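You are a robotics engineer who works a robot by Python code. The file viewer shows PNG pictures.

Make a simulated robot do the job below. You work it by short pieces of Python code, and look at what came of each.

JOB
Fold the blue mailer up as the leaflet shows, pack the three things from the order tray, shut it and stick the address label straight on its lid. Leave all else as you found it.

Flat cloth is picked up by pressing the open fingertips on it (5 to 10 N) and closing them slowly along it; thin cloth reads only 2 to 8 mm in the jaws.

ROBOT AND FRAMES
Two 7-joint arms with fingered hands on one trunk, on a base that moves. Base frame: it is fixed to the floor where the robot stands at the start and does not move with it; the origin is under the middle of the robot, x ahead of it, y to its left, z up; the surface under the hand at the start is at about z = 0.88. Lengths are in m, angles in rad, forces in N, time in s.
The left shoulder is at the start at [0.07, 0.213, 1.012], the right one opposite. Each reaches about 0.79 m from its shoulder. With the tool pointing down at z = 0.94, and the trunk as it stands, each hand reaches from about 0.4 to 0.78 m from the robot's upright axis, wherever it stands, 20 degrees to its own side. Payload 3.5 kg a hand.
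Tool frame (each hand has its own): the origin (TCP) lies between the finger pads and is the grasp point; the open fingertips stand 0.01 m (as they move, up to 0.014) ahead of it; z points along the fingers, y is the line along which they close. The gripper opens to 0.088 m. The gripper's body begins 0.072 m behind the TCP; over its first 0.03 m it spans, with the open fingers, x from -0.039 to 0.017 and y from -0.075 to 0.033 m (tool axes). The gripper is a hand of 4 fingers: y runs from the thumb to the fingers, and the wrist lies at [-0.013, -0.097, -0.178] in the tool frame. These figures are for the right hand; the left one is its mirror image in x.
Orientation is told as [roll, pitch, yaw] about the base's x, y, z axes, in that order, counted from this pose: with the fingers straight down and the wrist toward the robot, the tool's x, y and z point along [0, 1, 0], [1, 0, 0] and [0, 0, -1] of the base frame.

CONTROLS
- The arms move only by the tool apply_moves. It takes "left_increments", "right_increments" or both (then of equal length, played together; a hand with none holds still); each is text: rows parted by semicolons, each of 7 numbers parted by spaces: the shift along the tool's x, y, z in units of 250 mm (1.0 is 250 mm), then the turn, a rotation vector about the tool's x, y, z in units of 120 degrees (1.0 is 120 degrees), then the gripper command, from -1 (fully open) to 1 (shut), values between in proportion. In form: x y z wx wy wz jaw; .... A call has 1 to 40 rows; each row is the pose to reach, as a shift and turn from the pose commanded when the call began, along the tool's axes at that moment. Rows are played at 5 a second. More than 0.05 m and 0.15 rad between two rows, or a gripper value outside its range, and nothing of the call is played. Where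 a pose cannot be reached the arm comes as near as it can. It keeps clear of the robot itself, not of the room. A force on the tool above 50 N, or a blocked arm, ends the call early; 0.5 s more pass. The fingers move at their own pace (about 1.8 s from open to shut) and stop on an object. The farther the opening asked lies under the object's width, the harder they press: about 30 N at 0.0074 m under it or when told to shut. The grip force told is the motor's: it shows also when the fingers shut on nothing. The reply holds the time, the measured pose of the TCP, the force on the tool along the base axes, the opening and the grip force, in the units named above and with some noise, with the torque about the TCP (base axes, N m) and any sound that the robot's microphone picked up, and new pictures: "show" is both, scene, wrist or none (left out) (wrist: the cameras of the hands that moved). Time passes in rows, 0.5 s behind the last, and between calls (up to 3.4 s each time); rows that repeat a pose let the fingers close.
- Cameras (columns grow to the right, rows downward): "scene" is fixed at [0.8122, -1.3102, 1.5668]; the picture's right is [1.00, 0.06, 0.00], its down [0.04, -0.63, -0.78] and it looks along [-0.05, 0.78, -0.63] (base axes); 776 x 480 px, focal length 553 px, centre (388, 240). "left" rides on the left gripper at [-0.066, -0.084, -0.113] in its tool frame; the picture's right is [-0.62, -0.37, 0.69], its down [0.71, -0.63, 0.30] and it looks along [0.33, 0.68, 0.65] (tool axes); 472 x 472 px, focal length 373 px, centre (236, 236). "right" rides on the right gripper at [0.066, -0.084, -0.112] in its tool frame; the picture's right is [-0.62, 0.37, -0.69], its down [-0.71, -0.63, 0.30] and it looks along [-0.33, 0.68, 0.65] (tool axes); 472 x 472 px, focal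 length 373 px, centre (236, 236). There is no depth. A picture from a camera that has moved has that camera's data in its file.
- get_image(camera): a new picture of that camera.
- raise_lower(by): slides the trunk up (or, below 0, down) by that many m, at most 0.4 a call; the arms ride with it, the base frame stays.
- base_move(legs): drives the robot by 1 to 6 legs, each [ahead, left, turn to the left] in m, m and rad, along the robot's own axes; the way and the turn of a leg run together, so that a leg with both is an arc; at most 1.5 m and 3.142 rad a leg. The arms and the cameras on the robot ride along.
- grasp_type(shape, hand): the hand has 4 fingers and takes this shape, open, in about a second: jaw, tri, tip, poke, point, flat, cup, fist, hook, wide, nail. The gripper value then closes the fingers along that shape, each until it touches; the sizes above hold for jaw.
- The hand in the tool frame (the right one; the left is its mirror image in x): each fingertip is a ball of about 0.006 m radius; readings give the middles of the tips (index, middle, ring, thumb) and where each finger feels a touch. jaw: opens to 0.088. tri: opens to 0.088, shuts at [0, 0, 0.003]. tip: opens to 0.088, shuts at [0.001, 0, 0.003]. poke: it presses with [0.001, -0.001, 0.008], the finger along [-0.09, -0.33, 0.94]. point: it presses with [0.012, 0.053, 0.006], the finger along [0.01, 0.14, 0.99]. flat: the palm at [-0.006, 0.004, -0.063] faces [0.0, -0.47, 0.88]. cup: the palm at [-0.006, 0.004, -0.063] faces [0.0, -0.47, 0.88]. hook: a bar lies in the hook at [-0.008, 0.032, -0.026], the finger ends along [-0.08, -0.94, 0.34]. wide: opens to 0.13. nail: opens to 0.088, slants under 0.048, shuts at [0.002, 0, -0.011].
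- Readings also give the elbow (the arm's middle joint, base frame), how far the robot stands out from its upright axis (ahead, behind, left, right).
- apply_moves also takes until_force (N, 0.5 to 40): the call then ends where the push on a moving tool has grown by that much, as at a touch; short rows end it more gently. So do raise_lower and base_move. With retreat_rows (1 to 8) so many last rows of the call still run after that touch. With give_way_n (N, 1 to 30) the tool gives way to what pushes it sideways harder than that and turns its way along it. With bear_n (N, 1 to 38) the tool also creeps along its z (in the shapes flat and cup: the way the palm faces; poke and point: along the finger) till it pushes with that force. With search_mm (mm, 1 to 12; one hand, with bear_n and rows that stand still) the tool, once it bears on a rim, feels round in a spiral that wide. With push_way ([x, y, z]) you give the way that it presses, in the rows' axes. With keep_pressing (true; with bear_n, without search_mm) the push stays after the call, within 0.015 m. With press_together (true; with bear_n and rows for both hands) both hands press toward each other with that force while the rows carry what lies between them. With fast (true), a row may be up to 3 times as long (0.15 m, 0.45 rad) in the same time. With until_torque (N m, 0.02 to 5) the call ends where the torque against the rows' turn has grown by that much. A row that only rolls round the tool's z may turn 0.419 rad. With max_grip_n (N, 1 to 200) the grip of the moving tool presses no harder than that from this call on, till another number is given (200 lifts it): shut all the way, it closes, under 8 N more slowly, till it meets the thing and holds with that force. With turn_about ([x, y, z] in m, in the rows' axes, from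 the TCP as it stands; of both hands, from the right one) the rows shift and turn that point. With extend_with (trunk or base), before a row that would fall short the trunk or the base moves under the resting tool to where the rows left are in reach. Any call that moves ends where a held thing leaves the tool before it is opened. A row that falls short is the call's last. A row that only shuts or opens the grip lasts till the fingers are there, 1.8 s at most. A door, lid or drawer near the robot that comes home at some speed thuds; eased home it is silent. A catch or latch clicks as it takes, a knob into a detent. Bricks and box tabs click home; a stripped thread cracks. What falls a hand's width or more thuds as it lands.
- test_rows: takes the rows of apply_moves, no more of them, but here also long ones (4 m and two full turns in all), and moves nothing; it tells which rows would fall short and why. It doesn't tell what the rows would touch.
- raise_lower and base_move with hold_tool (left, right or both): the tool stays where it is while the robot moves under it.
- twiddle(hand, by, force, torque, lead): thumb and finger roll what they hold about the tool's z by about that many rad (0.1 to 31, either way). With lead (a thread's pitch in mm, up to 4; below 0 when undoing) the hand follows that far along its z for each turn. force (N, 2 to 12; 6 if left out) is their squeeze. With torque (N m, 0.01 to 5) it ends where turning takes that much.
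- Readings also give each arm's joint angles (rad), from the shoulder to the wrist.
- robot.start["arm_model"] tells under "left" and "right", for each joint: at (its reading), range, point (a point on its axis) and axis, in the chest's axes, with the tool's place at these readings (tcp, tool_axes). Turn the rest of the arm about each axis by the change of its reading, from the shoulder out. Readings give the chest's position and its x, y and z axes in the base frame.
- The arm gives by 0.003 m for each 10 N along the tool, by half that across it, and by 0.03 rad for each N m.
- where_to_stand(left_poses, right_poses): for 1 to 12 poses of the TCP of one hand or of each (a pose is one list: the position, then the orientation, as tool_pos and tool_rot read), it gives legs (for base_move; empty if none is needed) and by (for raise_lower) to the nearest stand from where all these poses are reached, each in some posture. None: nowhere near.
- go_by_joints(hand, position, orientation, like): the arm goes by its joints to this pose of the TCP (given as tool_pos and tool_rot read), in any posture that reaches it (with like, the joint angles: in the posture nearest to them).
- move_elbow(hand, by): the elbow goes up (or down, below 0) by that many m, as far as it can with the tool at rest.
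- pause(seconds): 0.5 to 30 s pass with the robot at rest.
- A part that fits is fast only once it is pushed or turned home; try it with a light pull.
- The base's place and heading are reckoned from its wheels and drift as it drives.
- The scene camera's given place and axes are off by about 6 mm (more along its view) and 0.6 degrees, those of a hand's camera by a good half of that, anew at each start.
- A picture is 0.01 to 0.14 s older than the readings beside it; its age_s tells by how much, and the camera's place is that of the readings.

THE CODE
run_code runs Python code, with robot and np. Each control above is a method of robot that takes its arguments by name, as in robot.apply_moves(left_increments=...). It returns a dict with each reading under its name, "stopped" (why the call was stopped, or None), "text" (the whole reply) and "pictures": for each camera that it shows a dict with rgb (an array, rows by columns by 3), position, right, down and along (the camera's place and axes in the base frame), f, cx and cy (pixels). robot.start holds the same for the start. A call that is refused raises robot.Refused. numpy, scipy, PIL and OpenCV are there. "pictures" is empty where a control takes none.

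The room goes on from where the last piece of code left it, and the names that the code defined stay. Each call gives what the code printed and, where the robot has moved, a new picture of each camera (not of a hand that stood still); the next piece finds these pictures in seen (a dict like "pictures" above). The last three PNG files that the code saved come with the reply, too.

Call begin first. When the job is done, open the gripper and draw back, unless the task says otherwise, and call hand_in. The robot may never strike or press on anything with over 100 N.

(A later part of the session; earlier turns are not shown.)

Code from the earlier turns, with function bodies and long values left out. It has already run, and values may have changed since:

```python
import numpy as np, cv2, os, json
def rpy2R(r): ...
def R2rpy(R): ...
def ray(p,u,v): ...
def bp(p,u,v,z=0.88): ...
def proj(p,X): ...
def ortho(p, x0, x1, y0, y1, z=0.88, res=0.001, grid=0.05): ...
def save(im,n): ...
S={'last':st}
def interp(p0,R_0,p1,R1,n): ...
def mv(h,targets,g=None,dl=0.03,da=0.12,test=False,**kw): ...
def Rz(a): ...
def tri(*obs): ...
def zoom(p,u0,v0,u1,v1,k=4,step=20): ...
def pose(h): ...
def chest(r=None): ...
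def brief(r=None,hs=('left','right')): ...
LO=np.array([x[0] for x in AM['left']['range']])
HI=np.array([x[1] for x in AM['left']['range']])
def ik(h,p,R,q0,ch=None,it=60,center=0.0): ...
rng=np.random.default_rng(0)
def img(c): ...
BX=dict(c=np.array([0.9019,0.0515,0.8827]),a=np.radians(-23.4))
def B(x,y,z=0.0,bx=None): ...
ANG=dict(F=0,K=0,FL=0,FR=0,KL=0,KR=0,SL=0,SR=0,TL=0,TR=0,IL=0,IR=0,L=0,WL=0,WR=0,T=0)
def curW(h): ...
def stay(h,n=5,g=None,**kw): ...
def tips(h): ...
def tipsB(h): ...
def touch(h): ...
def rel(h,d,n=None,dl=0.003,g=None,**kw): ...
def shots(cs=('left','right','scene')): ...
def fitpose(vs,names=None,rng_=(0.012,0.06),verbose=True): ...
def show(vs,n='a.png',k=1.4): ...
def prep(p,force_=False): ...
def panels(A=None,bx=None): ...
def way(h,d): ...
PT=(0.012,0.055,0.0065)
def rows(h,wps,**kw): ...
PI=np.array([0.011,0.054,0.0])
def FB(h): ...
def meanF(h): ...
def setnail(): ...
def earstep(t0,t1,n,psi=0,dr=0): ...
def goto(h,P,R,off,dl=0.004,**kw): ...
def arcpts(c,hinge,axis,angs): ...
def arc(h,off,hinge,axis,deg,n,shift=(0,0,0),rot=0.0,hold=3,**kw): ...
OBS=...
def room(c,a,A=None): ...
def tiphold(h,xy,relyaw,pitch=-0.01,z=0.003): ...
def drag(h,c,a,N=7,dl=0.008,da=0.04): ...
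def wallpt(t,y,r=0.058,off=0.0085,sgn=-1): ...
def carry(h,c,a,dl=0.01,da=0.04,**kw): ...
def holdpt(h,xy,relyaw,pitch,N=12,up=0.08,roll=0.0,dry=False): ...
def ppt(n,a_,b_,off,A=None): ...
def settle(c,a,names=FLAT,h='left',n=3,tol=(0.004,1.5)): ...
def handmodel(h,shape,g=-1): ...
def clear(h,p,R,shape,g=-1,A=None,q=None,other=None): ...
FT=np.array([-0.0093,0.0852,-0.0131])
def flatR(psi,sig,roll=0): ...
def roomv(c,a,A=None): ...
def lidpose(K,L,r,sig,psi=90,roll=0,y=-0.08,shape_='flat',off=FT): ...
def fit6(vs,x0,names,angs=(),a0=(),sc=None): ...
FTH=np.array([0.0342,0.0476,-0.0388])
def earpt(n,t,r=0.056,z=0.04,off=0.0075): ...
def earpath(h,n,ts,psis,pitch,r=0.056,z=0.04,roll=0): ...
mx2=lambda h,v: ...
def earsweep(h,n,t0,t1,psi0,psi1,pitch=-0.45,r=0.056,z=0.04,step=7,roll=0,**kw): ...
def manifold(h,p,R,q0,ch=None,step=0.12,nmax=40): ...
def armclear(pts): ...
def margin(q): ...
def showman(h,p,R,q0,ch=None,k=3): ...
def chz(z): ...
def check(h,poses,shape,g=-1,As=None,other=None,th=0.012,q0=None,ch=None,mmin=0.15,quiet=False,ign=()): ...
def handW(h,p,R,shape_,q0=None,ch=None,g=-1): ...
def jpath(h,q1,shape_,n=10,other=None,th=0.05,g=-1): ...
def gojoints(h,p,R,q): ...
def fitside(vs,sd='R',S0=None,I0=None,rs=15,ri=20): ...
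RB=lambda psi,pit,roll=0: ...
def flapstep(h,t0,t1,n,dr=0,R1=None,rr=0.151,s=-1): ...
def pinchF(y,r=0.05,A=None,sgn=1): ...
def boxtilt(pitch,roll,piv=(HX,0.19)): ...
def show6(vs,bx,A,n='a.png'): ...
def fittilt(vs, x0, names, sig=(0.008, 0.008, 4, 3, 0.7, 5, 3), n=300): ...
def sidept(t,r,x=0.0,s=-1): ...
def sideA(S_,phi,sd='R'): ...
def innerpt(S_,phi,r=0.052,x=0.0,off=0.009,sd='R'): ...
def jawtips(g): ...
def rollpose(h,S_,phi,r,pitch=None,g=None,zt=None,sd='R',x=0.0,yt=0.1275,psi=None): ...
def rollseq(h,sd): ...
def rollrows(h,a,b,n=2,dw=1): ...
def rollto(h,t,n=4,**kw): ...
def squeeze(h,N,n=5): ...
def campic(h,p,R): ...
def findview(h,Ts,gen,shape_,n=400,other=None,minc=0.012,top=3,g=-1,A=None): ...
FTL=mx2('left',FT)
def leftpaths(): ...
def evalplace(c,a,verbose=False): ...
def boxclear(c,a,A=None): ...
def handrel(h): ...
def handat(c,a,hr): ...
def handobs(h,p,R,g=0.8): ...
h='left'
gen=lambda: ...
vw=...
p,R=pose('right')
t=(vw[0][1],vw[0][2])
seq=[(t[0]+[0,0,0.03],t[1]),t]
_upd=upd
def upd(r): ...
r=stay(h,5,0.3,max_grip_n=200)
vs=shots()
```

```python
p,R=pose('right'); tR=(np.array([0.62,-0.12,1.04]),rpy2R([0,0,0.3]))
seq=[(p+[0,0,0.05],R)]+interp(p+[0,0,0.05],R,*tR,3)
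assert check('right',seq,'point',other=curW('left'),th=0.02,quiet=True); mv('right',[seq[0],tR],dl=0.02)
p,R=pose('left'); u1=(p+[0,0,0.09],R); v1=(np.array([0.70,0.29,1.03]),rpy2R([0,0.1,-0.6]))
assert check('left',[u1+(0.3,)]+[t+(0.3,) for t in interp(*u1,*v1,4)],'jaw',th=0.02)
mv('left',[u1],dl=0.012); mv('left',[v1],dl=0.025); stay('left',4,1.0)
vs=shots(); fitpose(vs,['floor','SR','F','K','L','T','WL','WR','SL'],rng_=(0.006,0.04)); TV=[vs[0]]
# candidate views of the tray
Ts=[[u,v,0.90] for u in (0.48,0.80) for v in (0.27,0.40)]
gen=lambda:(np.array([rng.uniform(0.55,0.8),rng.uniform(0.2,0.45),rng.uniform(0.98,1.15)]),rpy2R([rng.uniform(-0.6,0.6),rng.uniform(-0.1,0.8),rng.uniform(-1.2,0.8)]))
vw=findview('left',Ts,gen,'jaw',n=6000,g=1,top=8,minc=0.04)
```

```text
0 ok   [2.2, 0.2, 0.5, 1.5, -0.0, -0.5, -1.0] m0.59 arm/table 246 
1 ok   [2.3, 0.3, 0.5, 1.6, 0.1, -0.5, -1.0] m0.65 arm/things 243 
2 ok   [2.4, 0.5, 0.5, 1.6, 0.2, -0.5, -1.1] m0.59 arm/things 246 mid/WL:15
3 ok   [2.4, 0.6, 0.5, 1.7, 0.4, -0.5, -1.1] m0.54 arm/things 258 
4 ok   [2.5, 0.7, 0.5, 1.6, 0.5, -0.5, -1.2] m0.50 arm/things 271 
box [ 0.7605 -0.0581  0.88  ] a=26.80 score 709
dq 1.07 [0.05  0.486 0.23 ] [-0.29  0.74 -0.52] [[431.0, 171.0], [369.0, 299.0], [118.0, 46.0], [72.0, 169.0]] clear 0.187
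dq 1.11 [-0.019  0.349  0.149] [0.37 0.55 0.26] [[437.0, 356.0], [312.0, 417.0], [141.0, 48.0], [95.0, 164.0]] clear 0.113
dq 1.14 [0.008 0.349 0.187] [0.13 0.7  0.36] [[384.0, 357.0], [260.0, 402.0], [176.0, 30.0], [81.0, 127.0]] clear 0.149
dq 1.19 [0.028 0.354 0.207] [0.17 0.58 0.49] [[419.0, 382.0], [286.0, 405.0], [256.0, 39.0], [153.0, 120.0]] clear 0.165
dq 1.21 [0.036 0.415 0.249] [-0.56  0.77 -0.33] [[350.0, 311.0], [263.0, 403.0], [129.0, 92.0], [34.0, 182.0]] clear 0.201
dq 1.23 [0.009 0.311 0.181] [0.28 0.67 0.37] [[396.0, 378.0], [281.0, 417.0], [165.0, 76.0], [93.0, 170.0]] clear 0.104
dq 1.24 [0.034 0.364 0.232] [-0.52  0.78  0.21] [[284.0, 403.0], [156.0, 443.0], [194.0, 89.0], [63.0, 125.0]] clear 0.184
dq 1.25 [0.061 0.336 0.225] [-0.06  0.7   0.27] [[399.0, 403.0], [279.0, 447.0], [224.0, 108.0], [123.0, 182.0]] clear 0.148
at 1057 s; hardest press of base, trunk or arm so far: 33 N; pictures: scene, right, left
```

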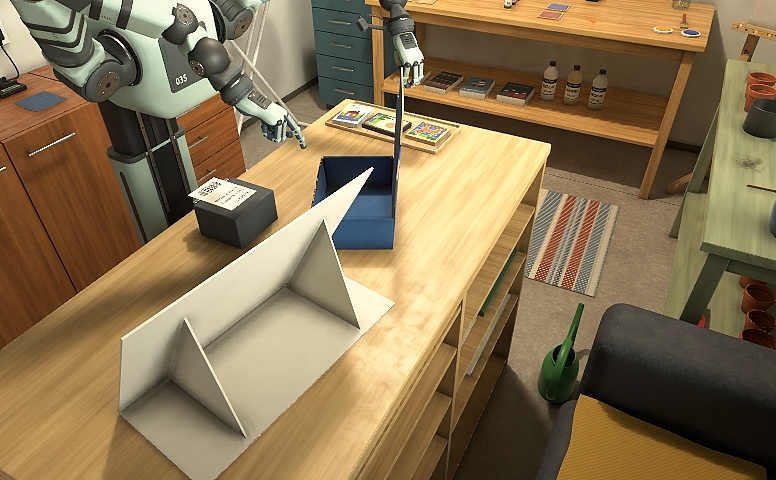

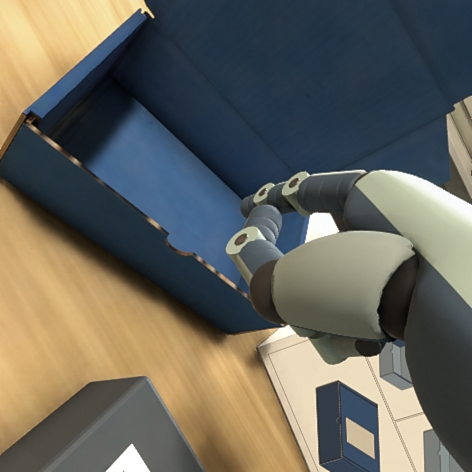

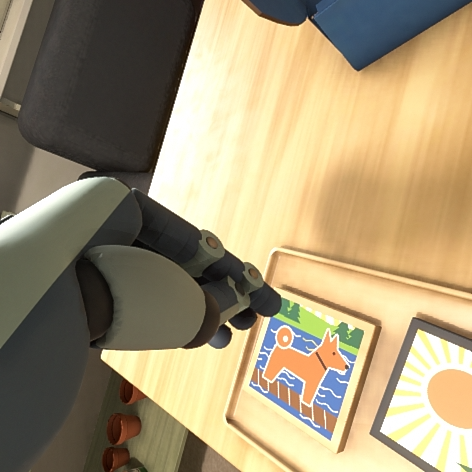

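```python
print(BX,ANG)
print(OBS)
print(PT,PI,FT,FTL,FTH)
for v in vw: print(np.round(v[0],2),np.round(v[1],3),np.round(R2rpy(v[2]),2),np.round(v[4],3))
```

```text
{'c': array([ 0.76048662, -0.05806599,  0.88      ]), 'a': np.float64(0.4677001763005635)} {'F': 86.0, 'K': 85.5, 'FL': 92.25, 'FR': 90, 'KL': 94.0, 'KR': 90, 'SL': 90, 'SR': 90, 'TL': 90, 'TR': 90, 'IL': 90, 'IR': 90, 'L': 0.25, 'WL': 0, 'WR': 3.75, 'T': 0}
{'tray': ([0.47, 0.25, 0.8], [0.812, 0.41, 0.893]), 'things': ([0.49, 0.268, 0.8], [0.795, 0.4, 0.906]), 'disp': ([0.478, -0.268, 0.8], [0.622, -0.148, 0.953])}
(0.012, 0.055, 0.0065) [0.011 0.054 0.   ] [-0.0093  0.0852 -0.0131] [ 0.0093  0.0852 -0.0131] [ 0.0342  0.0476 -0.0388]
1.07 [0.586 0.398 1.11 ] [-0.29  0.74 -0.52] 0.187
1.11 [0.586 0.246 1.029] [0.37 0.55 0.26] 0.113
1.14 [0.61  0.257 1.067] [0.13 0.7  0.36] 0.149
1.19 [0.626 0.27  1.087] [0.17 0.58 0.49] 0.165
1.21 [0.605 0.329 1.129] [-0.56  0.77 -0.33] 0.201
1.23 [0.629 0.224 1.061] [0.28 0.67 0.37] 0.104
1.24 [0.627 0.282 1.112] [-0.52  0.78  0.21] 0.184
1.25 [0.663 0.269 1.105] [-0.06  0.7   0.27] 0.148
1.26 [0.656 0.316 1.121] [-0.12  0.7   0.38] 0.2
1.26 [0.632 0.321 1.079] [-0.12  0.66  0.68] 0.159
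1.32 [0.624 0.345 1.135] [-0.19  0.78  0.5 ] 0.211
1.33 [0.652 0.317 1.096] [-0.33  0.73  0.62] 0.172
1.34 [0.632 0.253 1.115] [0.04 0.7  0.53] 0.159
1.34 [0.654 0.265 1.102] [-0.06  0.62  0.62] 0.157
1.35 [0.628 0.244 1.146] [0.08 0.61 0.51] 0.165
1.4 [0.649 0.249 1.117] [-0.26  0.63  0.59] 0.151
1.41 [0.619 0.216 1.121] [-0.35  0.76  0.39] 0.147
1.43 [0.619 0.225 1.059] [0.13 0.53 0.68] 0.139
1.44 [0.671 0.223 1.058] [0.12 0.67 0.61] 0.101
1.48 [0.661 0.289 1.124] [0.05 0.74 0.63] 0.176
1.5 [0.65  0.438 1.134] [-0.59  0.7   0.18] 0.211
1.63 [0.611 0.226 1.044] [0.39 0.19 0.7 ] 0.13
1.66 [0.703 0.236 1.14 ] [-0.12  0.71  0.61] 0.118
at 1057 s; hardest press of base, trunk or arm so far: 33 N; pictures: none, as the robot has not moved
```

```python
v=vw[0]
p,R=pose('left')
ok=check('left',interp(p,R,v[1],v[2],4),'jaw',g=1)
if ok:
    mv('left',[(v[1],v[2])]); TV=TV[:1]+[img('left')]; brief()
    v=vw[2]; p,R=pose('left')
    if check('left',interp(p,R,v[1],v[2],4),'jaw',g=1):
        mv('left',[(v[1],v[2])]); TV.append(img('left')); brief()
save(np.hstack([cv2.resize(t['rgb'],None,fx=1.4,fy=1.4,interpolation=cv2.INTER_CUBIC) for t in TV]),'a.png')
```

```text
0 ok   [2.6, 0.5, 0.1, 1.6, 0.2, -0.8, -0.9] m0.35 arm/table 285 
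1 ok   [2.6, 0.4, 0.1, 1.5, 0.3, -1.0, -0.9] m0.34 arm/table 285 
2 ok   [2.6, 0.4, -0.0, 1.4, 0.4, -1.2, -1.0] m0.35 arm/table 285 
3 ok   [2.6, 0.3, -0.1, 1.3, 0.5, -1.4, -1.1] m0.40 arm/table 285 
t=1059.1 stop=None
 L p=[0.5869, 0.3986, 1.1107] rpy=[-0.296, 0.736, -0.528] F=[0.1, 0.2, 0.2] gap=0.0000 gf=29.6 q=[2.59, 0.3, -0.21, 1.31, 0.28, -1.44, -0.94]
 R p=[0.6188, -0.1197, 1.0398] rpy=[0.001, -0.004, 0.302] F=[0.6, 0.3, -0.5] gap=0.0000 gf=0.2 q=[2.7, 0.5, 0.59, 2.2, 0.57, -0.01, -0.35]
0 ok   [2.6, 0.3, -0.1, 1.4, 0.4, -1.3, -0.8] m0.36 arm/table 285 
1 ok   [2.6, 0.3, 0.1, 1.5, 0.6, -1.2, -0.7] m0.35 arm/table 285 
2 ok   [2.6, 0.3, 0.2, 1.5, 0.8, -1.1, -0.5] m0.38 arm/table 285 
3 ok   [2.5, 0.2, 0.3, 1.5, 0.9, -1.0, -0.3] m0.42 arm/table 285 
t=1061.0 stop=None
 L p=[0.6108, 0.2588, 1.0634] rpy=[0.133, 0.699, 0.37] F=[0.1, -0.5, 0.3] gap=0.0000 gf=29.7 q=[2.6, 0.14, 0.19, 1.58, 0.62, -1.05, -0.15]
 R p=[0.6185, -0.1199, 1.0399] rpy=[0.001, -0.004, 0.302] F=[-0.1, -0.2, 0.1] gap=0.0000 gf=0.0 q=[2.7, 0.51, 0.59, 2.2, 0.57, -0.01, -0.35]
at 1062 s; hardest press of base, trunk or arm so far: 33 N; pictures: scene, left, a.png
```

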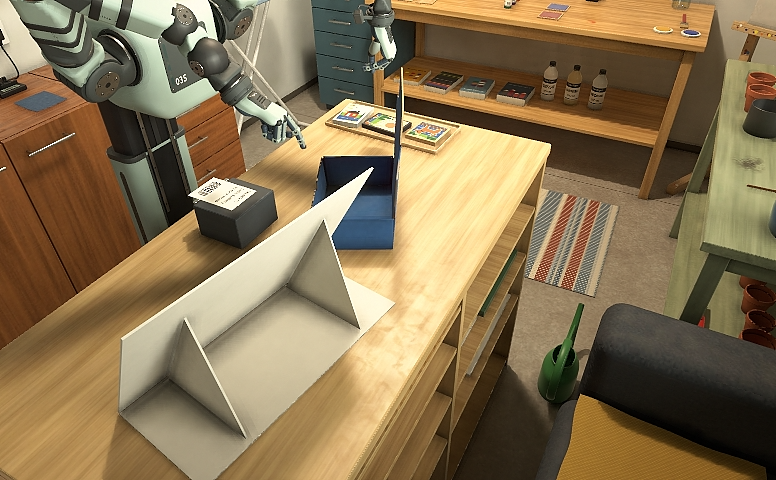

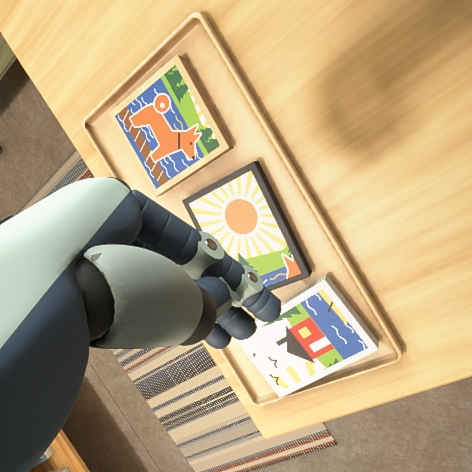

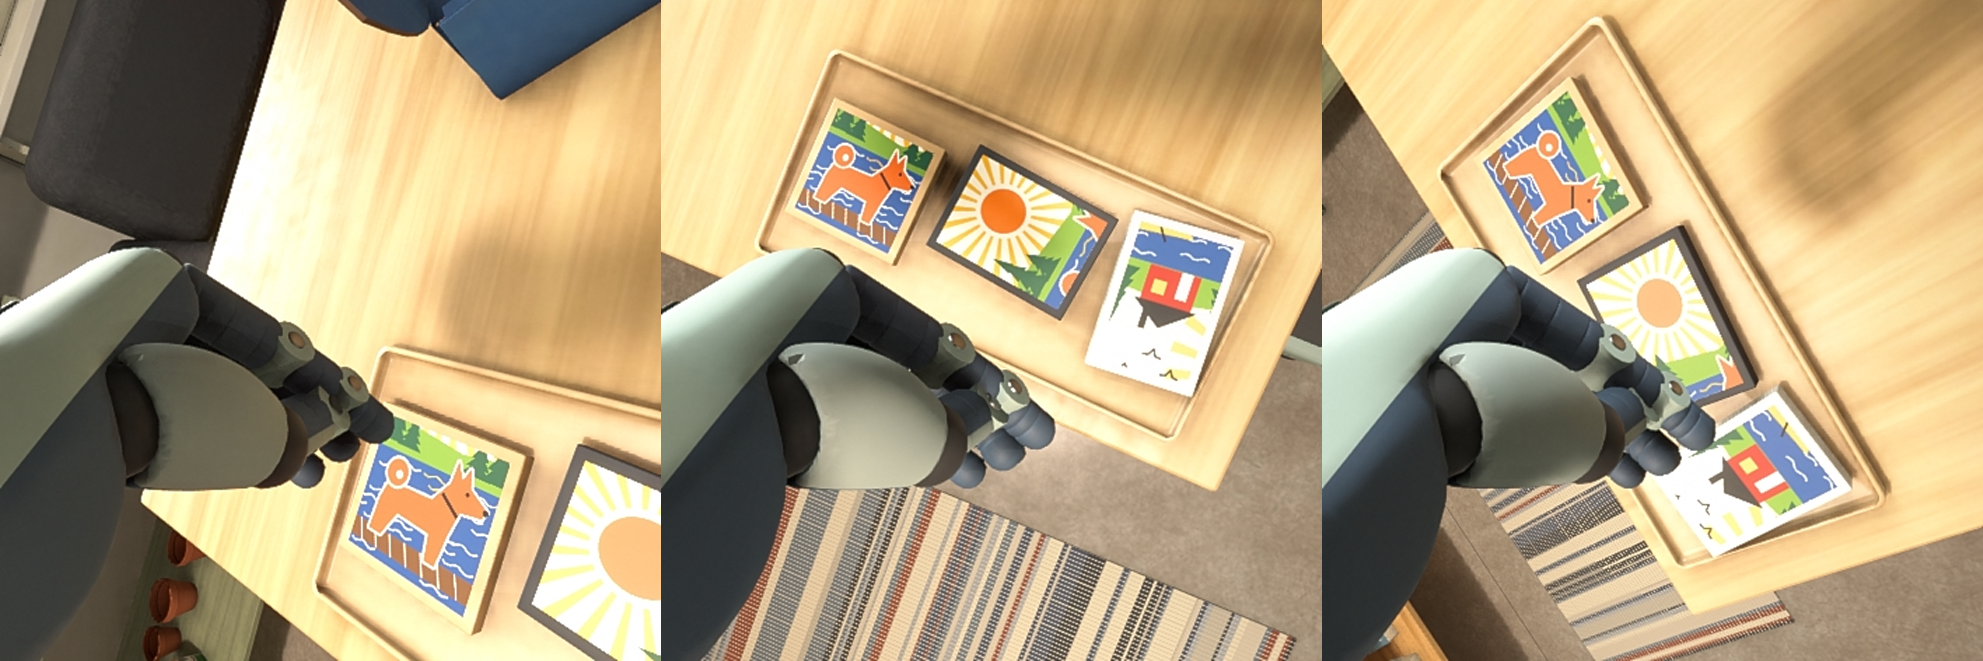

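```python
save(zoom(TV[1],60,40,450,300,k=4),'a.png'); save(zoom(TV[2],100,40,400,410,k=3),'b.png'); save(zoom(TV[0],220,270,472,472,k=4),'c.png')
```

```text
at 1062 s; hardest press of base, trunk or arm so far: 33 N; pictures: a.png, b.png, c.png
```

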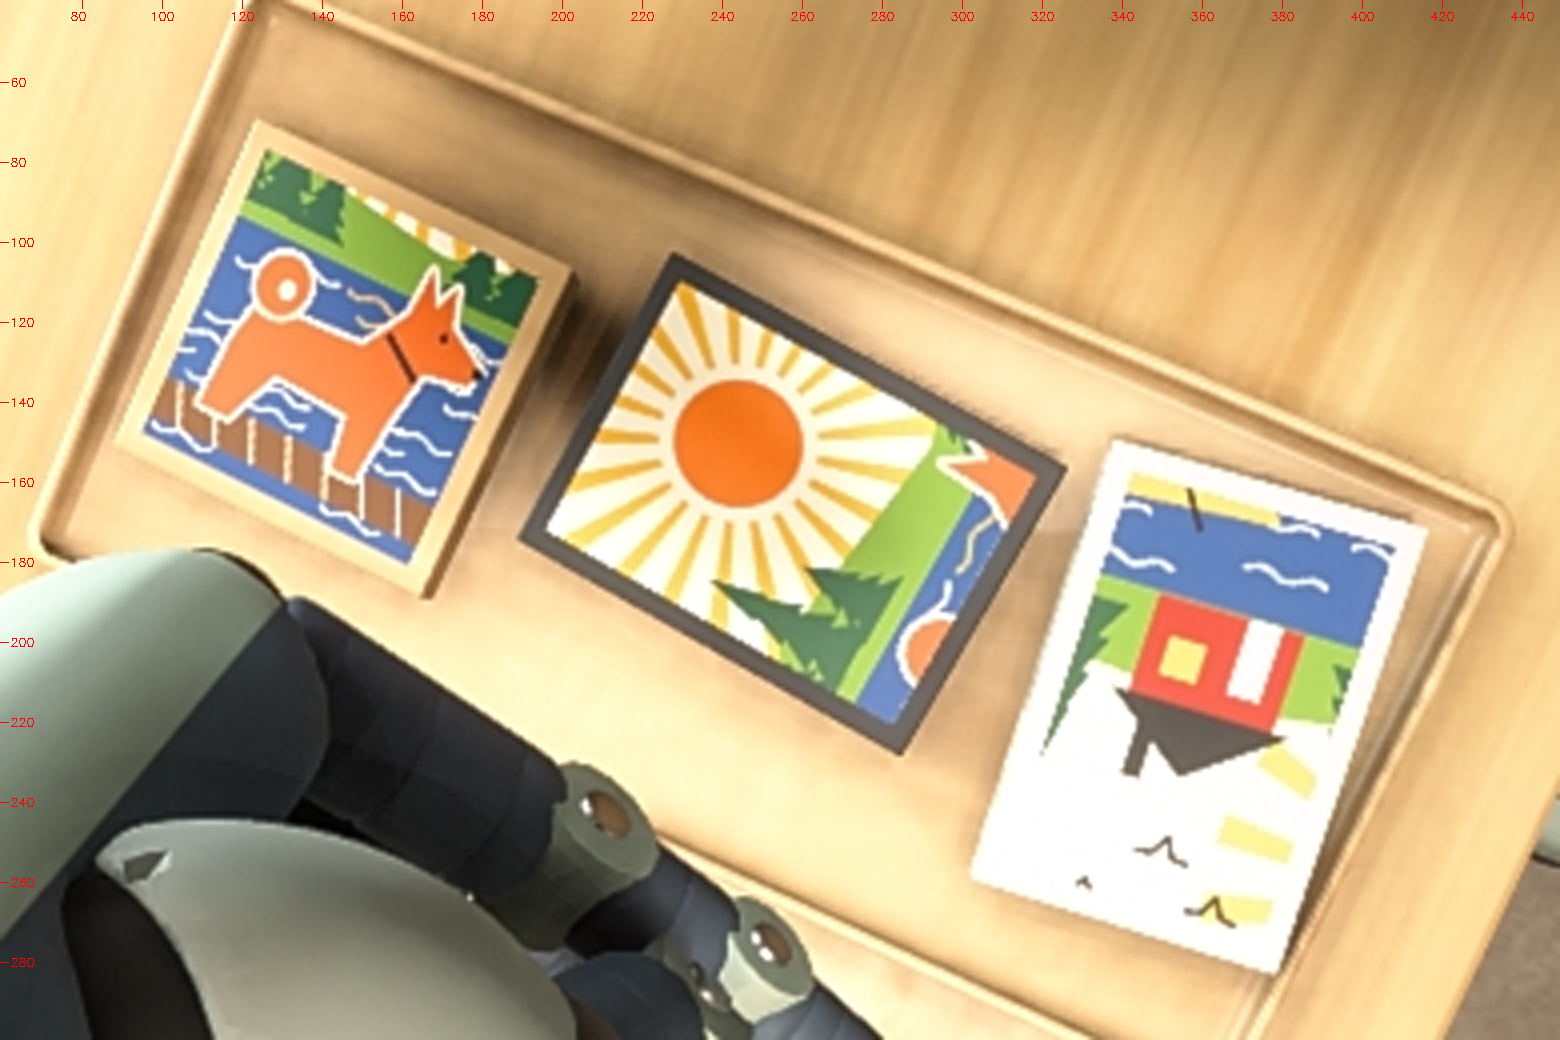

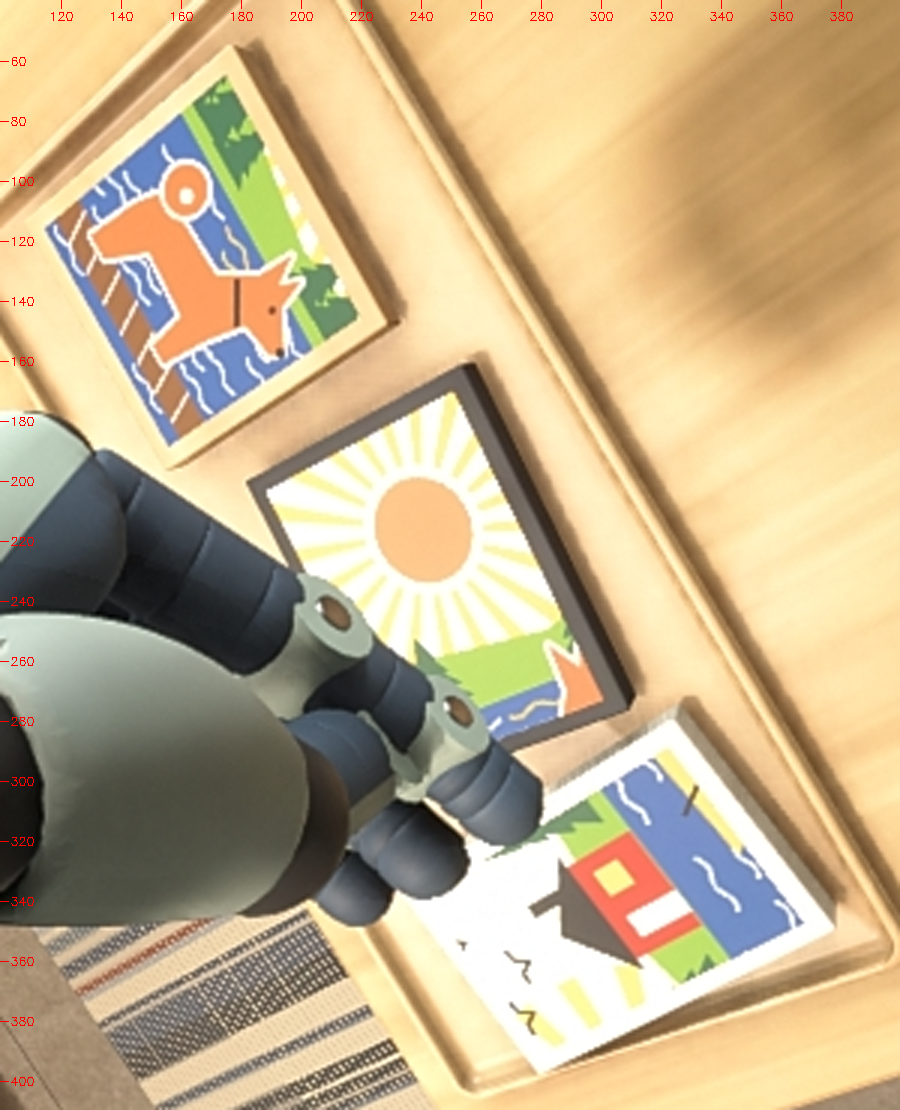

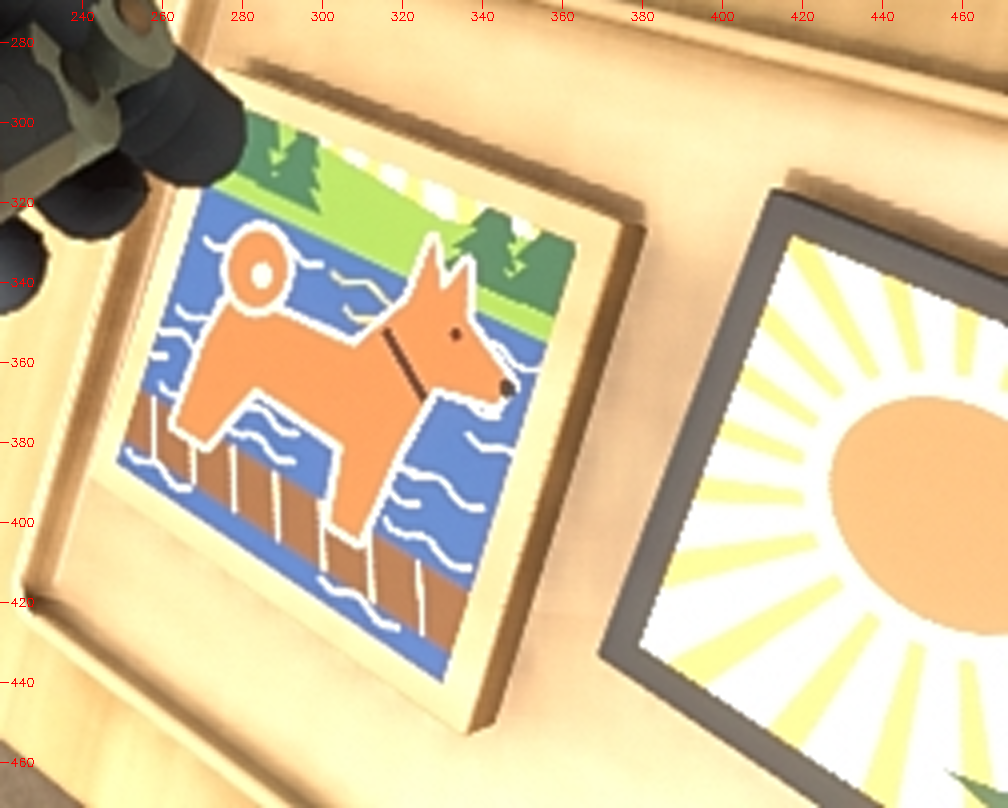

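```python
z1=lambda X,Y:(TV[1],60+X/4-.5,40+Y/4-.5); z2=lambda X,Y:(TV[2],100+X/3-.5,40+Y/3-.5); z0=lambda X,Y:(TV[0],220+X/4-.5,270+Y/4-.5)
obsT={'dog':[[z1(258,119),z2(230,45)],[z1(570,267),z2(387,322),z0(624,224)],[z1(420,597),z2(170,468),z0(468,733)],[z1(113,441),z2(27,222)]],
'sun':[[z1(673,252),z2(463,364),z0(772,189)],[z1(1068,467),z2(628,709)],[z1(902,755)],[z1(518,539),z2(246,482),z0(598,654)]],
'house':[[z1(1112,439),z2(672,716)],[z1(1428,528),z2(833,925)],[z1(1278,973),z2(541,1074)],[z1(971,876)]]}
TH={}
for n,o in obsT.items():
    zs=[]
    for c in o:
        if len(c)>1:
            X,e=tri(*c); print(n,np.round(X,4),e); zs.append(X[2])
    z=np.mean(zs); P=np.array([np.mean([bp(*t,z) for t in c],0) for c in o])
    e1=(P[0]-P[1]+P[3]-P[2])/2; e2=(P[3]-P[0]+P[2]-P[1])/2
    a=(np.arctan2(e1[1],e1[0])+np.arctan2(e2[1],e2[0])-np.pi/2)/2
    TH[n]=dict(c=P.mean(0),a=a,su=np.linalg.norm(e1),sv=np.linalg.norm(e2),z=z)
    print(n,np.round(P.mean(0),4),'a %.1f'%np.degrees(a),'su %.4f sv %.4f'%(np.linalg.norm(e1),np.linalg.norm(e2)))
# thickness from vertical edges
for nm,top,bot in [('dog',z0(624,224),z0(646,229)),('dog',z0(468,733),z0(494,722)),('sun',z2(628,709),z2(636,695)),('house',z2(672,716),z2(684,706))]:
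    X=bp(*top,TH[nm]['z']); o,d=ray(*bot); t=((X-o)[:2]@d[:2])/(d[:2]@d[:2]); print(nm,'thick',round(X[2]-(o+d*t)[2],4))
# tray corners
for c in [[z1(1510,515),z2(895,955)],[z1(30,535),z0(22,590)]]:
    print(tri(*c))
save(np.hstack([ortho(TV[1],0.44,0.84,0.22,0.44,z=0.897,res=0.0005),ortho(TV[2],0.44,0.84,0.22,0.44,z=0.897,res=0.0005)]),'a.png')
```

```text
dog [0.7895 0.285  0.8979] [[0.2, 0.1], [-0.2, -0.2]]
dog [0.7019 0.2898 0.8972] [[0.6, -0.4], [-0.1, -0.7], [-0.1, 1.2]]
dog [0.708  0.3786 0.894 ] [[0.2, -0.7], [-0.1, -0.9], [0.6, 2.5]]
dog [0.7959 0.3728 0.8968] [[0.7, 0.2], [-0.6, -0.5]]
dog [0.7489 0.3314 0.8965] a -3.4 su 0.0886 sv 0.0880
sun [0.6797 0.2775 0.8982] [[0.2, -0.7], [-0.4, -0.7], [1.1, 1.5]]
sun [0.5717 0.2911 0.8985] [[0.0, 0.0], [-0.0, 0.0]]
sun [0.6893 0.3557 0.8979] [[0.1, -0.9], [0.1, -0.9], [0.8, 2.9]]
sun [0.6304 0.3234 0.8982] a -7.0 su 0.1089 sv 0.0787
house [0.5646 0.2812 0.8986] [[0.4, 0.0], [-0.3, -0.2]]
house [0.4906 0.2741 0.8989] [[-0.5, 0.0], [0.4, 0.4]]
house [0.479  0.3825 0.8986] [[0.1, 0.0], [-0.1, -0.0]]
house [0.5221 0.3319 0.8987] a 5.6 su 0.0750 sv 0.1090
dog thick 0.0098
dog thick 0.0097
sun thick 0.0123
house thick 0.0105
(array([0.47473902, 0.26424792, 0.89675359]), [[-1.0, 0.1], [0.8, 0.8]])
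(array([0.81554201, 0.40490811, 0.88492285]), [[0.2, 0.2], [-0.3, -0.2]])
at 1062 s; hardest press of base, trunk or arm so far: 33 N; pictures: a.png
```

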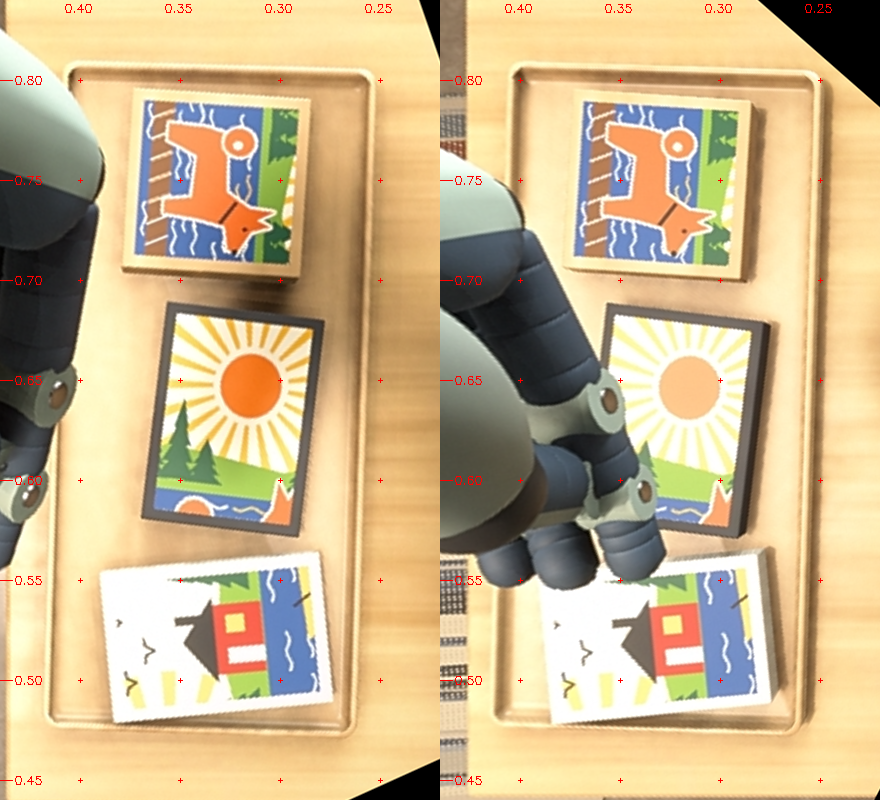

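```python
q0=np.array(S['last']['left_joint angles']); print(chest()[0],LO,HI)
def bestm(h,p,R,q0,ch=None):
    q,e,pts=ik(h,p,R,q0,ch,it=80,center=0.15); return (margin(q) if e<1e-3 else -e),q
for n in ['sun','dog','house']:
    t=TH[n]
    for hd in [-90,0,90]:
        R=rpy2R([0,0,t['a']+np.radians(hd)]); p=np.r_[t['c'][:2],0.894]
        m,q=bestm('left',p,R,q0); print(n,hd,'m%.2f'%m,np.round(q,2))
for psi in [-90,-45,0]:
    m,q=bestm('left',B(0,0,0.012),RB(psi,0),q0); print('box',psi,'m%.2f'%m,np.round(q,2))
# rim height from two views
for z in [0.888,0.891,0.894,0.897]:
    print(z,np.round(bp(*z1(900,268),z),4),np.round(bp(*z1(1300,432),z),4),'|',np.round(bp(*z2(566,392),z),4),np.round(bp(*z2(790,770),z),4))
print(np.round(TV[1]['position'],3),np.round(TV[2]['position'],3))
```

```text
[0.15009906 0.02042357 1.1514    ] [-1.15192 -0.40143 -2.56563  0.03491 -1.46608 -2.00713 -3.00197] [2.96706 2.56563 2.56563 2.51327 1.46608 2.00713 3.00197]
sun -90 m0.83 [ 2.14  0.53 -0.11  1.39 -0.62 -0.97 -1.71]
sun 0 m0.43 [ 2.47  0.72  0.07  2.08  0.18  0.26 -0.74]
sun 90 m0.47 [ 2.21  0.07  0.29  1.8   0.97 -0.26  1.21]
dog -90 m0.37 [ 1.6   0.46  0.56  0.41 -0.14 -1.49 -1.85]
dog 0 m0.78 [ 2.19  0.52  0.22  1.57  0.17  0.   -0.58]
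dog 90 m0.31 [ 1.91 -0.09  0.08  1.02  0.94 -0.66  0.93]
house -90 m0.56 [ 2.41  0.47 -0.51  1.95 -0.71 -0.62 -1.82]
house 0 m0.02 [ 2.57  0.4  -0.4   2.49 -0.23  0.6  -0.56]
house 90 m0.32 [ 2.32  0.14  0.32  2.2   0.98 -0.23  1.61]
box -90 m0.30 [ 1.78 -0.1   0.76  0.89  0.23 -0.51 -1.13]
box -45 m0.26 [ 1.76 -0.14  1.05  1.02  0.79  0.08 -0.62]
box 0 m0.02 [ 1.32 -0.38  2.24  0.48  0.9   1.35 -1.02]
0.888 [0.6279 0.2595 0.888 ] [0.5237 0.2613 0.888 ] | [0.6571 0.2598 0.888 ] [0.5326 0.2637 0.888 ]
0.891 [0.6277 0.2603 0.891 ] [0.5242 0.2621 0.891 ] | [0.6569 0.2591 0.891 ] [0.5336 0.2629 0.891 ]
0.894 [0.6274 0.2611 0.894 ] [0.5248 0.2629 0.894 ] | [0.6567 0.2584 0.894 ] [0.5346 0.2622 0.894 ]
0.897 [0.6271 0.2619 0.897 ] [0.5253 0.2637 0.897 ] | [0.6566 0.2577 0.897 ] [0.5357 0.2614 0.897 ]
[0.592 0.363 1.263] [0.641 0.185 1.2  ]
at 1062 s; hardest press of base, trunk or arm so far: 33 N; pictures: none, as the robot has not moved
```

```python
OBS['things']=([0.48,0.27,0.8],[0.797,0.39,0.899]); OBS['tray']=([0.47,0.25,0.8],[0.812,0.415,0.891])
t=TH['sun']; Rg=rpy2R([0,0,t['a']-np.pi/2]); pg=np.r_[t['c'][:2],0.894]
p,R=pose('left'); path=interp(p,R,pg+[0,0,0.12],Rg,6)+[(pg+[0,0,0.03],Rg),(pg,Rg)]
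if check('left',path,'jaw',g=-1,quiet=True):
    mv('left',[(pg+[0,0,0.12],Rg,-1)]); mv('left',[(pg+[0,0,0.022],Rg,-1)],dl=0.02); stay('left',3); brief(hs=('left',))
    print(np.round(tips('left'),4))
def thingpts(t,z=None):
    c=t['c'].copy(); c[2]=t['z'] if z is None else z
    return np.array([c+Rz(t['a'])@np.array([sx*t['su']/2,sy*t['sv']/2,0]) for sx,sy in[(1,-1),(-1,-1),(-1,1),(1,1)]])
def drawth(p,ts,k=2,extra=None):
    im=cv2.resize(p['rgb'],None,fx=k,fy=k,interpolation=cv2.INTER_CUBIC).copy()
    for t in ts:
        P=thingpts(t)
        if ((P-p['position'])@p['along']).min()<0.02: continue
        uv=(proj(p,P)+.5)*k-.5; cv2.polylines(im,[np.round(uv*8).astype(np.int32)],True,(255,0,255),1,cv2.LINE_AA,3)
    if extra is not None:
        for u in (proj(p,extra)+.5)*k-.5: cv2.circle(im,tuple(np.round(u).astype(int)),4,(0,255,0),1)
    return im
v=img('left'); T=tips('left'); T2=T.copy(); T2[:,2]=0.898
save(drawth(v,TH.values(),extra=np.vstack([T,T2])),'a.png')
```

```text
t=1070.9 stop=None
 L p=[0.6318, 0.3235, 0.9151] rpy=[-0.007, 0.0, -1.69] F=[0.2, -0.2, 0.2] gap=0.0810 gf=0.0 q=[2.23, 0.6, 0.01, 1.44, -0.34, -1.03, -1.86]
  > left_mean force: [-0.21, 0.45, -0.03]
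  > right_mean force: [0.33, 0.07, -0.17]
[[0.6213 0.2769 0.9118]
 [0.6355 0.2727 0.9129]
 [0.6485 0.2701 0.9145]
 [0.6374 0.3726 0.9151]]
at 1072 s; hardest press of base, trunk or arm so far: 33 N; pictures: scene, left, a.png
```

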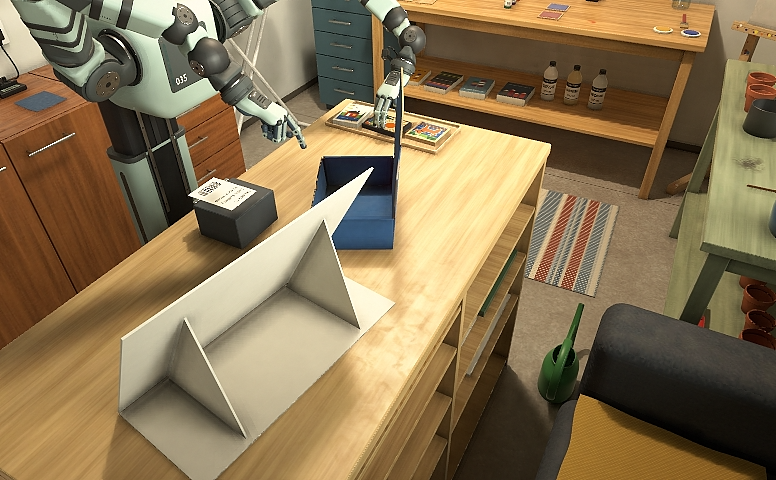

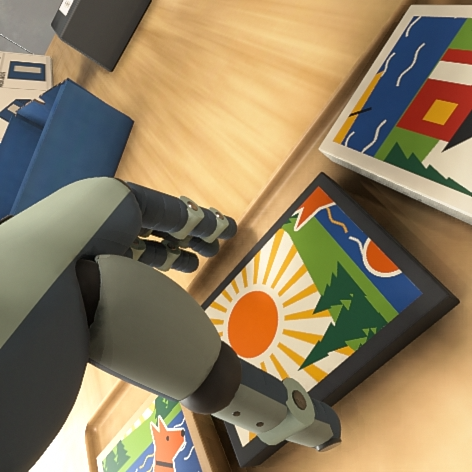

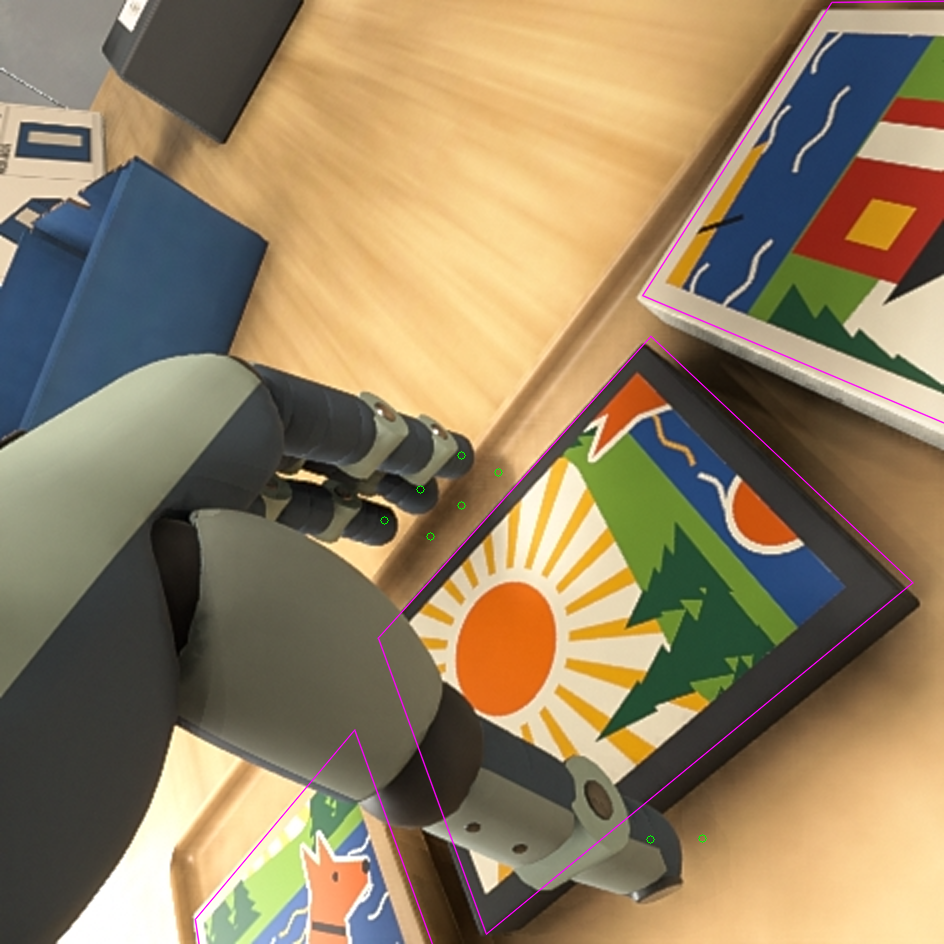

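```python
mv('left',[(pg+[0,0.0003,-0.006],Rg)],dl=0.003,until_force=3); brief(hs=('left',)); print(np.round(tips('left'),4),touch('left'))
```

```text
t=1076.5 stop=stopped in row 10 (left hand): the force on the tool changed by as much as was asked; the commanded pose now lies on the row's line, as far along as the tool got
 L p=[0.6304, 0.3248, 0.894] rpy=[-0.0, 0.005, -1.698] F=[-0.6, -1.0, 0.1] gap=0.0810 gf=0.2 q=[2.17, 0.6, 0.01, 1.44, -0.36, -1.0, -1.88]
  > left_touch: [[-0.0048, 0.0395, -0.0039], -, -, -]
[[0.6195 0.2783 0.8905]
 [0.6337 0.274  0.8917]
 [0.6466 0.2713 0.8933]
 [0.6364 0.3739 0.8942]] left_touch: [[-0.0048, 0.0395, -0.0039], -, -, -]
at 1077 s; hardest press of base, trunk or arm so far: 33 N; pictures: scene, left
```

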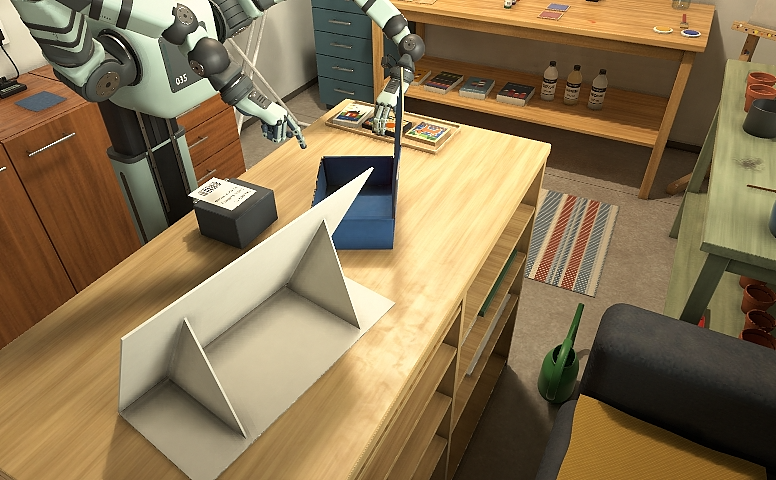

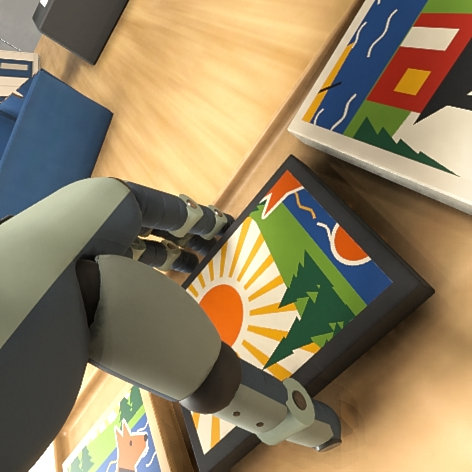

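```python
mv('left',[(pg+[0,-0.0005,-0.0005],Rg)],dl=0.003)
r=stay('left',6,1.0,max_grip_n=14); brief(hs=('left',)); print(np.round(tips('left'),4))
rel('left',[0,0,0.03],dl=0.006); stay('left',3); brief(hs=('left',)); print(np.round(tips('left'),4))
```

```text
t=1079.7 stop=None
 L p=[0.6312, 0.322, 0.8924] rpy=[0.004, -0.002, -1.692] F=[-0.5, 0.3, 2.1] gap=0.0749 gf=13.4 q=[2.17, 0.61, 0.01, 1.44, -0.36, -0.99, -1.88]
  > left_mean force: [0.25, 0.29, 1.87]
  > left_touch: [[-0.0063, 0.0391, -0.004], [0.0092, 0.042, 0.0046], [0.0233, 0.0401, 0.0], [0.0004, -0.0398, -0.0025]]
  > right_mean force: [0.17, -0.02, 0.01]
[[0.6213 0.2789 0.8885]
 [0.6351 0.2772 0.8892]
 [0.6489 0.2747 0.8935]
 [0.6364 0.3656 0.8904]]
t=1082.0 stop=None
 L p=[0.6298, 0.3213, 0.9242] rpy=[0.003, -0.001, -1.689] F=[0.1, -0.3, -0.3] gap=0.0747 gf=13.8 q=[2.26, 0.6, -0.01, 1.47, -0.35, -1.03, -1.85]
  > left_mean force: [0.31, 0.01, -0.76]
  > left_touch: [[-0.0064, 0.0399, -0.0045], [0.0094, 0.0397, 0.0034], [0.0234, 0.0399, 0.0002], [-0.0013, -0.0393, -0.002]]
  > right_mean force: [-0.07, 0.18, 0.09]
[[0.6201 0.2782 0.9202]
 [0.6339 0.2765 0.921 ]
 [0.6477 0.2741 0.9252]
 [0.6349 0.3649 0.9223]]
at 1082 s; hardest press of base, trunk or arm so far: 33 N; pictures: scene, left
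```

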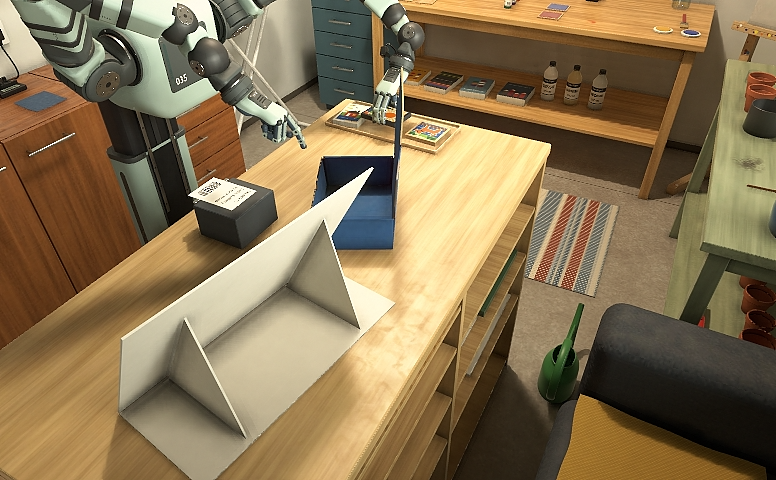

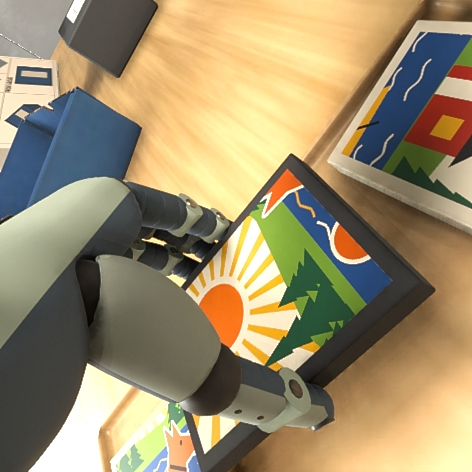

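```python
p,R=pose('right'); tgt=(np.array([0.585,-0.20,1.08]),rpy2R([0,0,0.3]))
if check('right',interp(p,R,*tgt,3),'point'):
    mv('right',[tgt])
p,R=pose('left'); Rp=RB(-90,0)
W=[(np.r_[p[:2],1.01],R),(B(-0.04,0.2,0.135),Rp),(B(-0.015,0.0,0.125),Rp),(B(0.006,0,0.10),Rp)]
path=[]; a,b=p,R
for w in W: path+=interp(a,b,w[0],w[1],2); a,b=w
ok=check('left',path+[(B(0.008,0,0.05),Rp),(B(0.008,0,0.01),Rp)],'jaw',g=-0.8,other=curW('right'))
if ok:
    mv('left',W,dl=0.02,da=0.08); stay('left',2); brief(hs=('left',))
    vs=shots(); fitpose(vs,['floor','SR','F','K','L','T','WL','WR','SL']); show(vs)
```

```text
0 ok   [2.6, 0.8, 0.8, 2.2, 0.9, -0.0, -0.5] m0.30 arm/disp 238 
1 ok   [2.5, 0.9, 1.0, 2.2, 1.1, -0.0, -0.6] m0.28 arm/disp 251 
2 ok   [2.5, 1.1, 1.1, 2.2, 1.2, -0.1, -0.7] m0.28 arm/disp 265 
0 ok   [2.4, 0.6, -0.1, 1.5, -0.4, -1.1, -1.7] m0.61 arm/things 207 
1 ok   [2.4, 0.6, -0.1, 1.5, -0.5, -1.2, -1.6] m0.53 arm/things 250 
2 ok   [2.5, 0.4, 0.0, 1.8, -0.4, -0.7, -1.3] m0.42 arm/things 251 
3 ok   [2.5, 0.3, 0.3, 1.9, -0.1, -0.4, -1.0] m0.42 arm/things 263 
4 ok   [2.3, 0.1, 0.6, 1.6, 0.0, -0.4, -0.9] m0.55 arm/table 268 
5 ok   [2.1, -0.1, 0.7, 1.0, 0.2, -0.6, -0.9] m0.31 arm/table 263 
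6 ok   [2.0, -0.1, 0.8, 1.0, 0.2, -0.6, -1.0] m0.31 arm/table 250 
7 ok   [1.9, -0.1, 0.8, 0.9, 0.3, -0.6, -1.1] m0.31 arm/table 238 
8 ok   [1.8, -0.1, 0.8, 0.9, 0.3, -0.6, -1.1] m0.31 arm/table 188 
9 ok   [1.7, -0.1, 0.8, 0.8, 0.3, -0.5, -1.2] m0.30 arm/table 148 index/floor:-3 mid/floor:-3 thumb/floor:-1 index/table:1 mid/table:1 thumb/table:3
t=1091.3 stop=None
 L p=[0.7647, -0.0518, 0.9795] rpy=[0.003, -0.003, -1.104] F=[0.0, -0.1, -1.1] gap=0.0749 gf=13.9 q=[2.03, -0.12, 0.54, 0.98, -0.06, -0.62, -0.81]
  > left_mean force: [-0.08, -0.24, -0.92]
  > left_touch: [[-0.0061, 0.0392, -0.0034], [0.0089, 0.0392, 0.0035], [0.0228, 0.0399, 0.0003], [-0.0007, -0.0402, -0.0022]]
  > right_mean force: [0.32, -0.15, -0.09]
box [ 0.7603 -0.0577  0.88  ] a=27.40 score 801
at 1091 s; hardest press of base, trunk or arm so far: 33 N; pictures: scene, right, left, a.png
```

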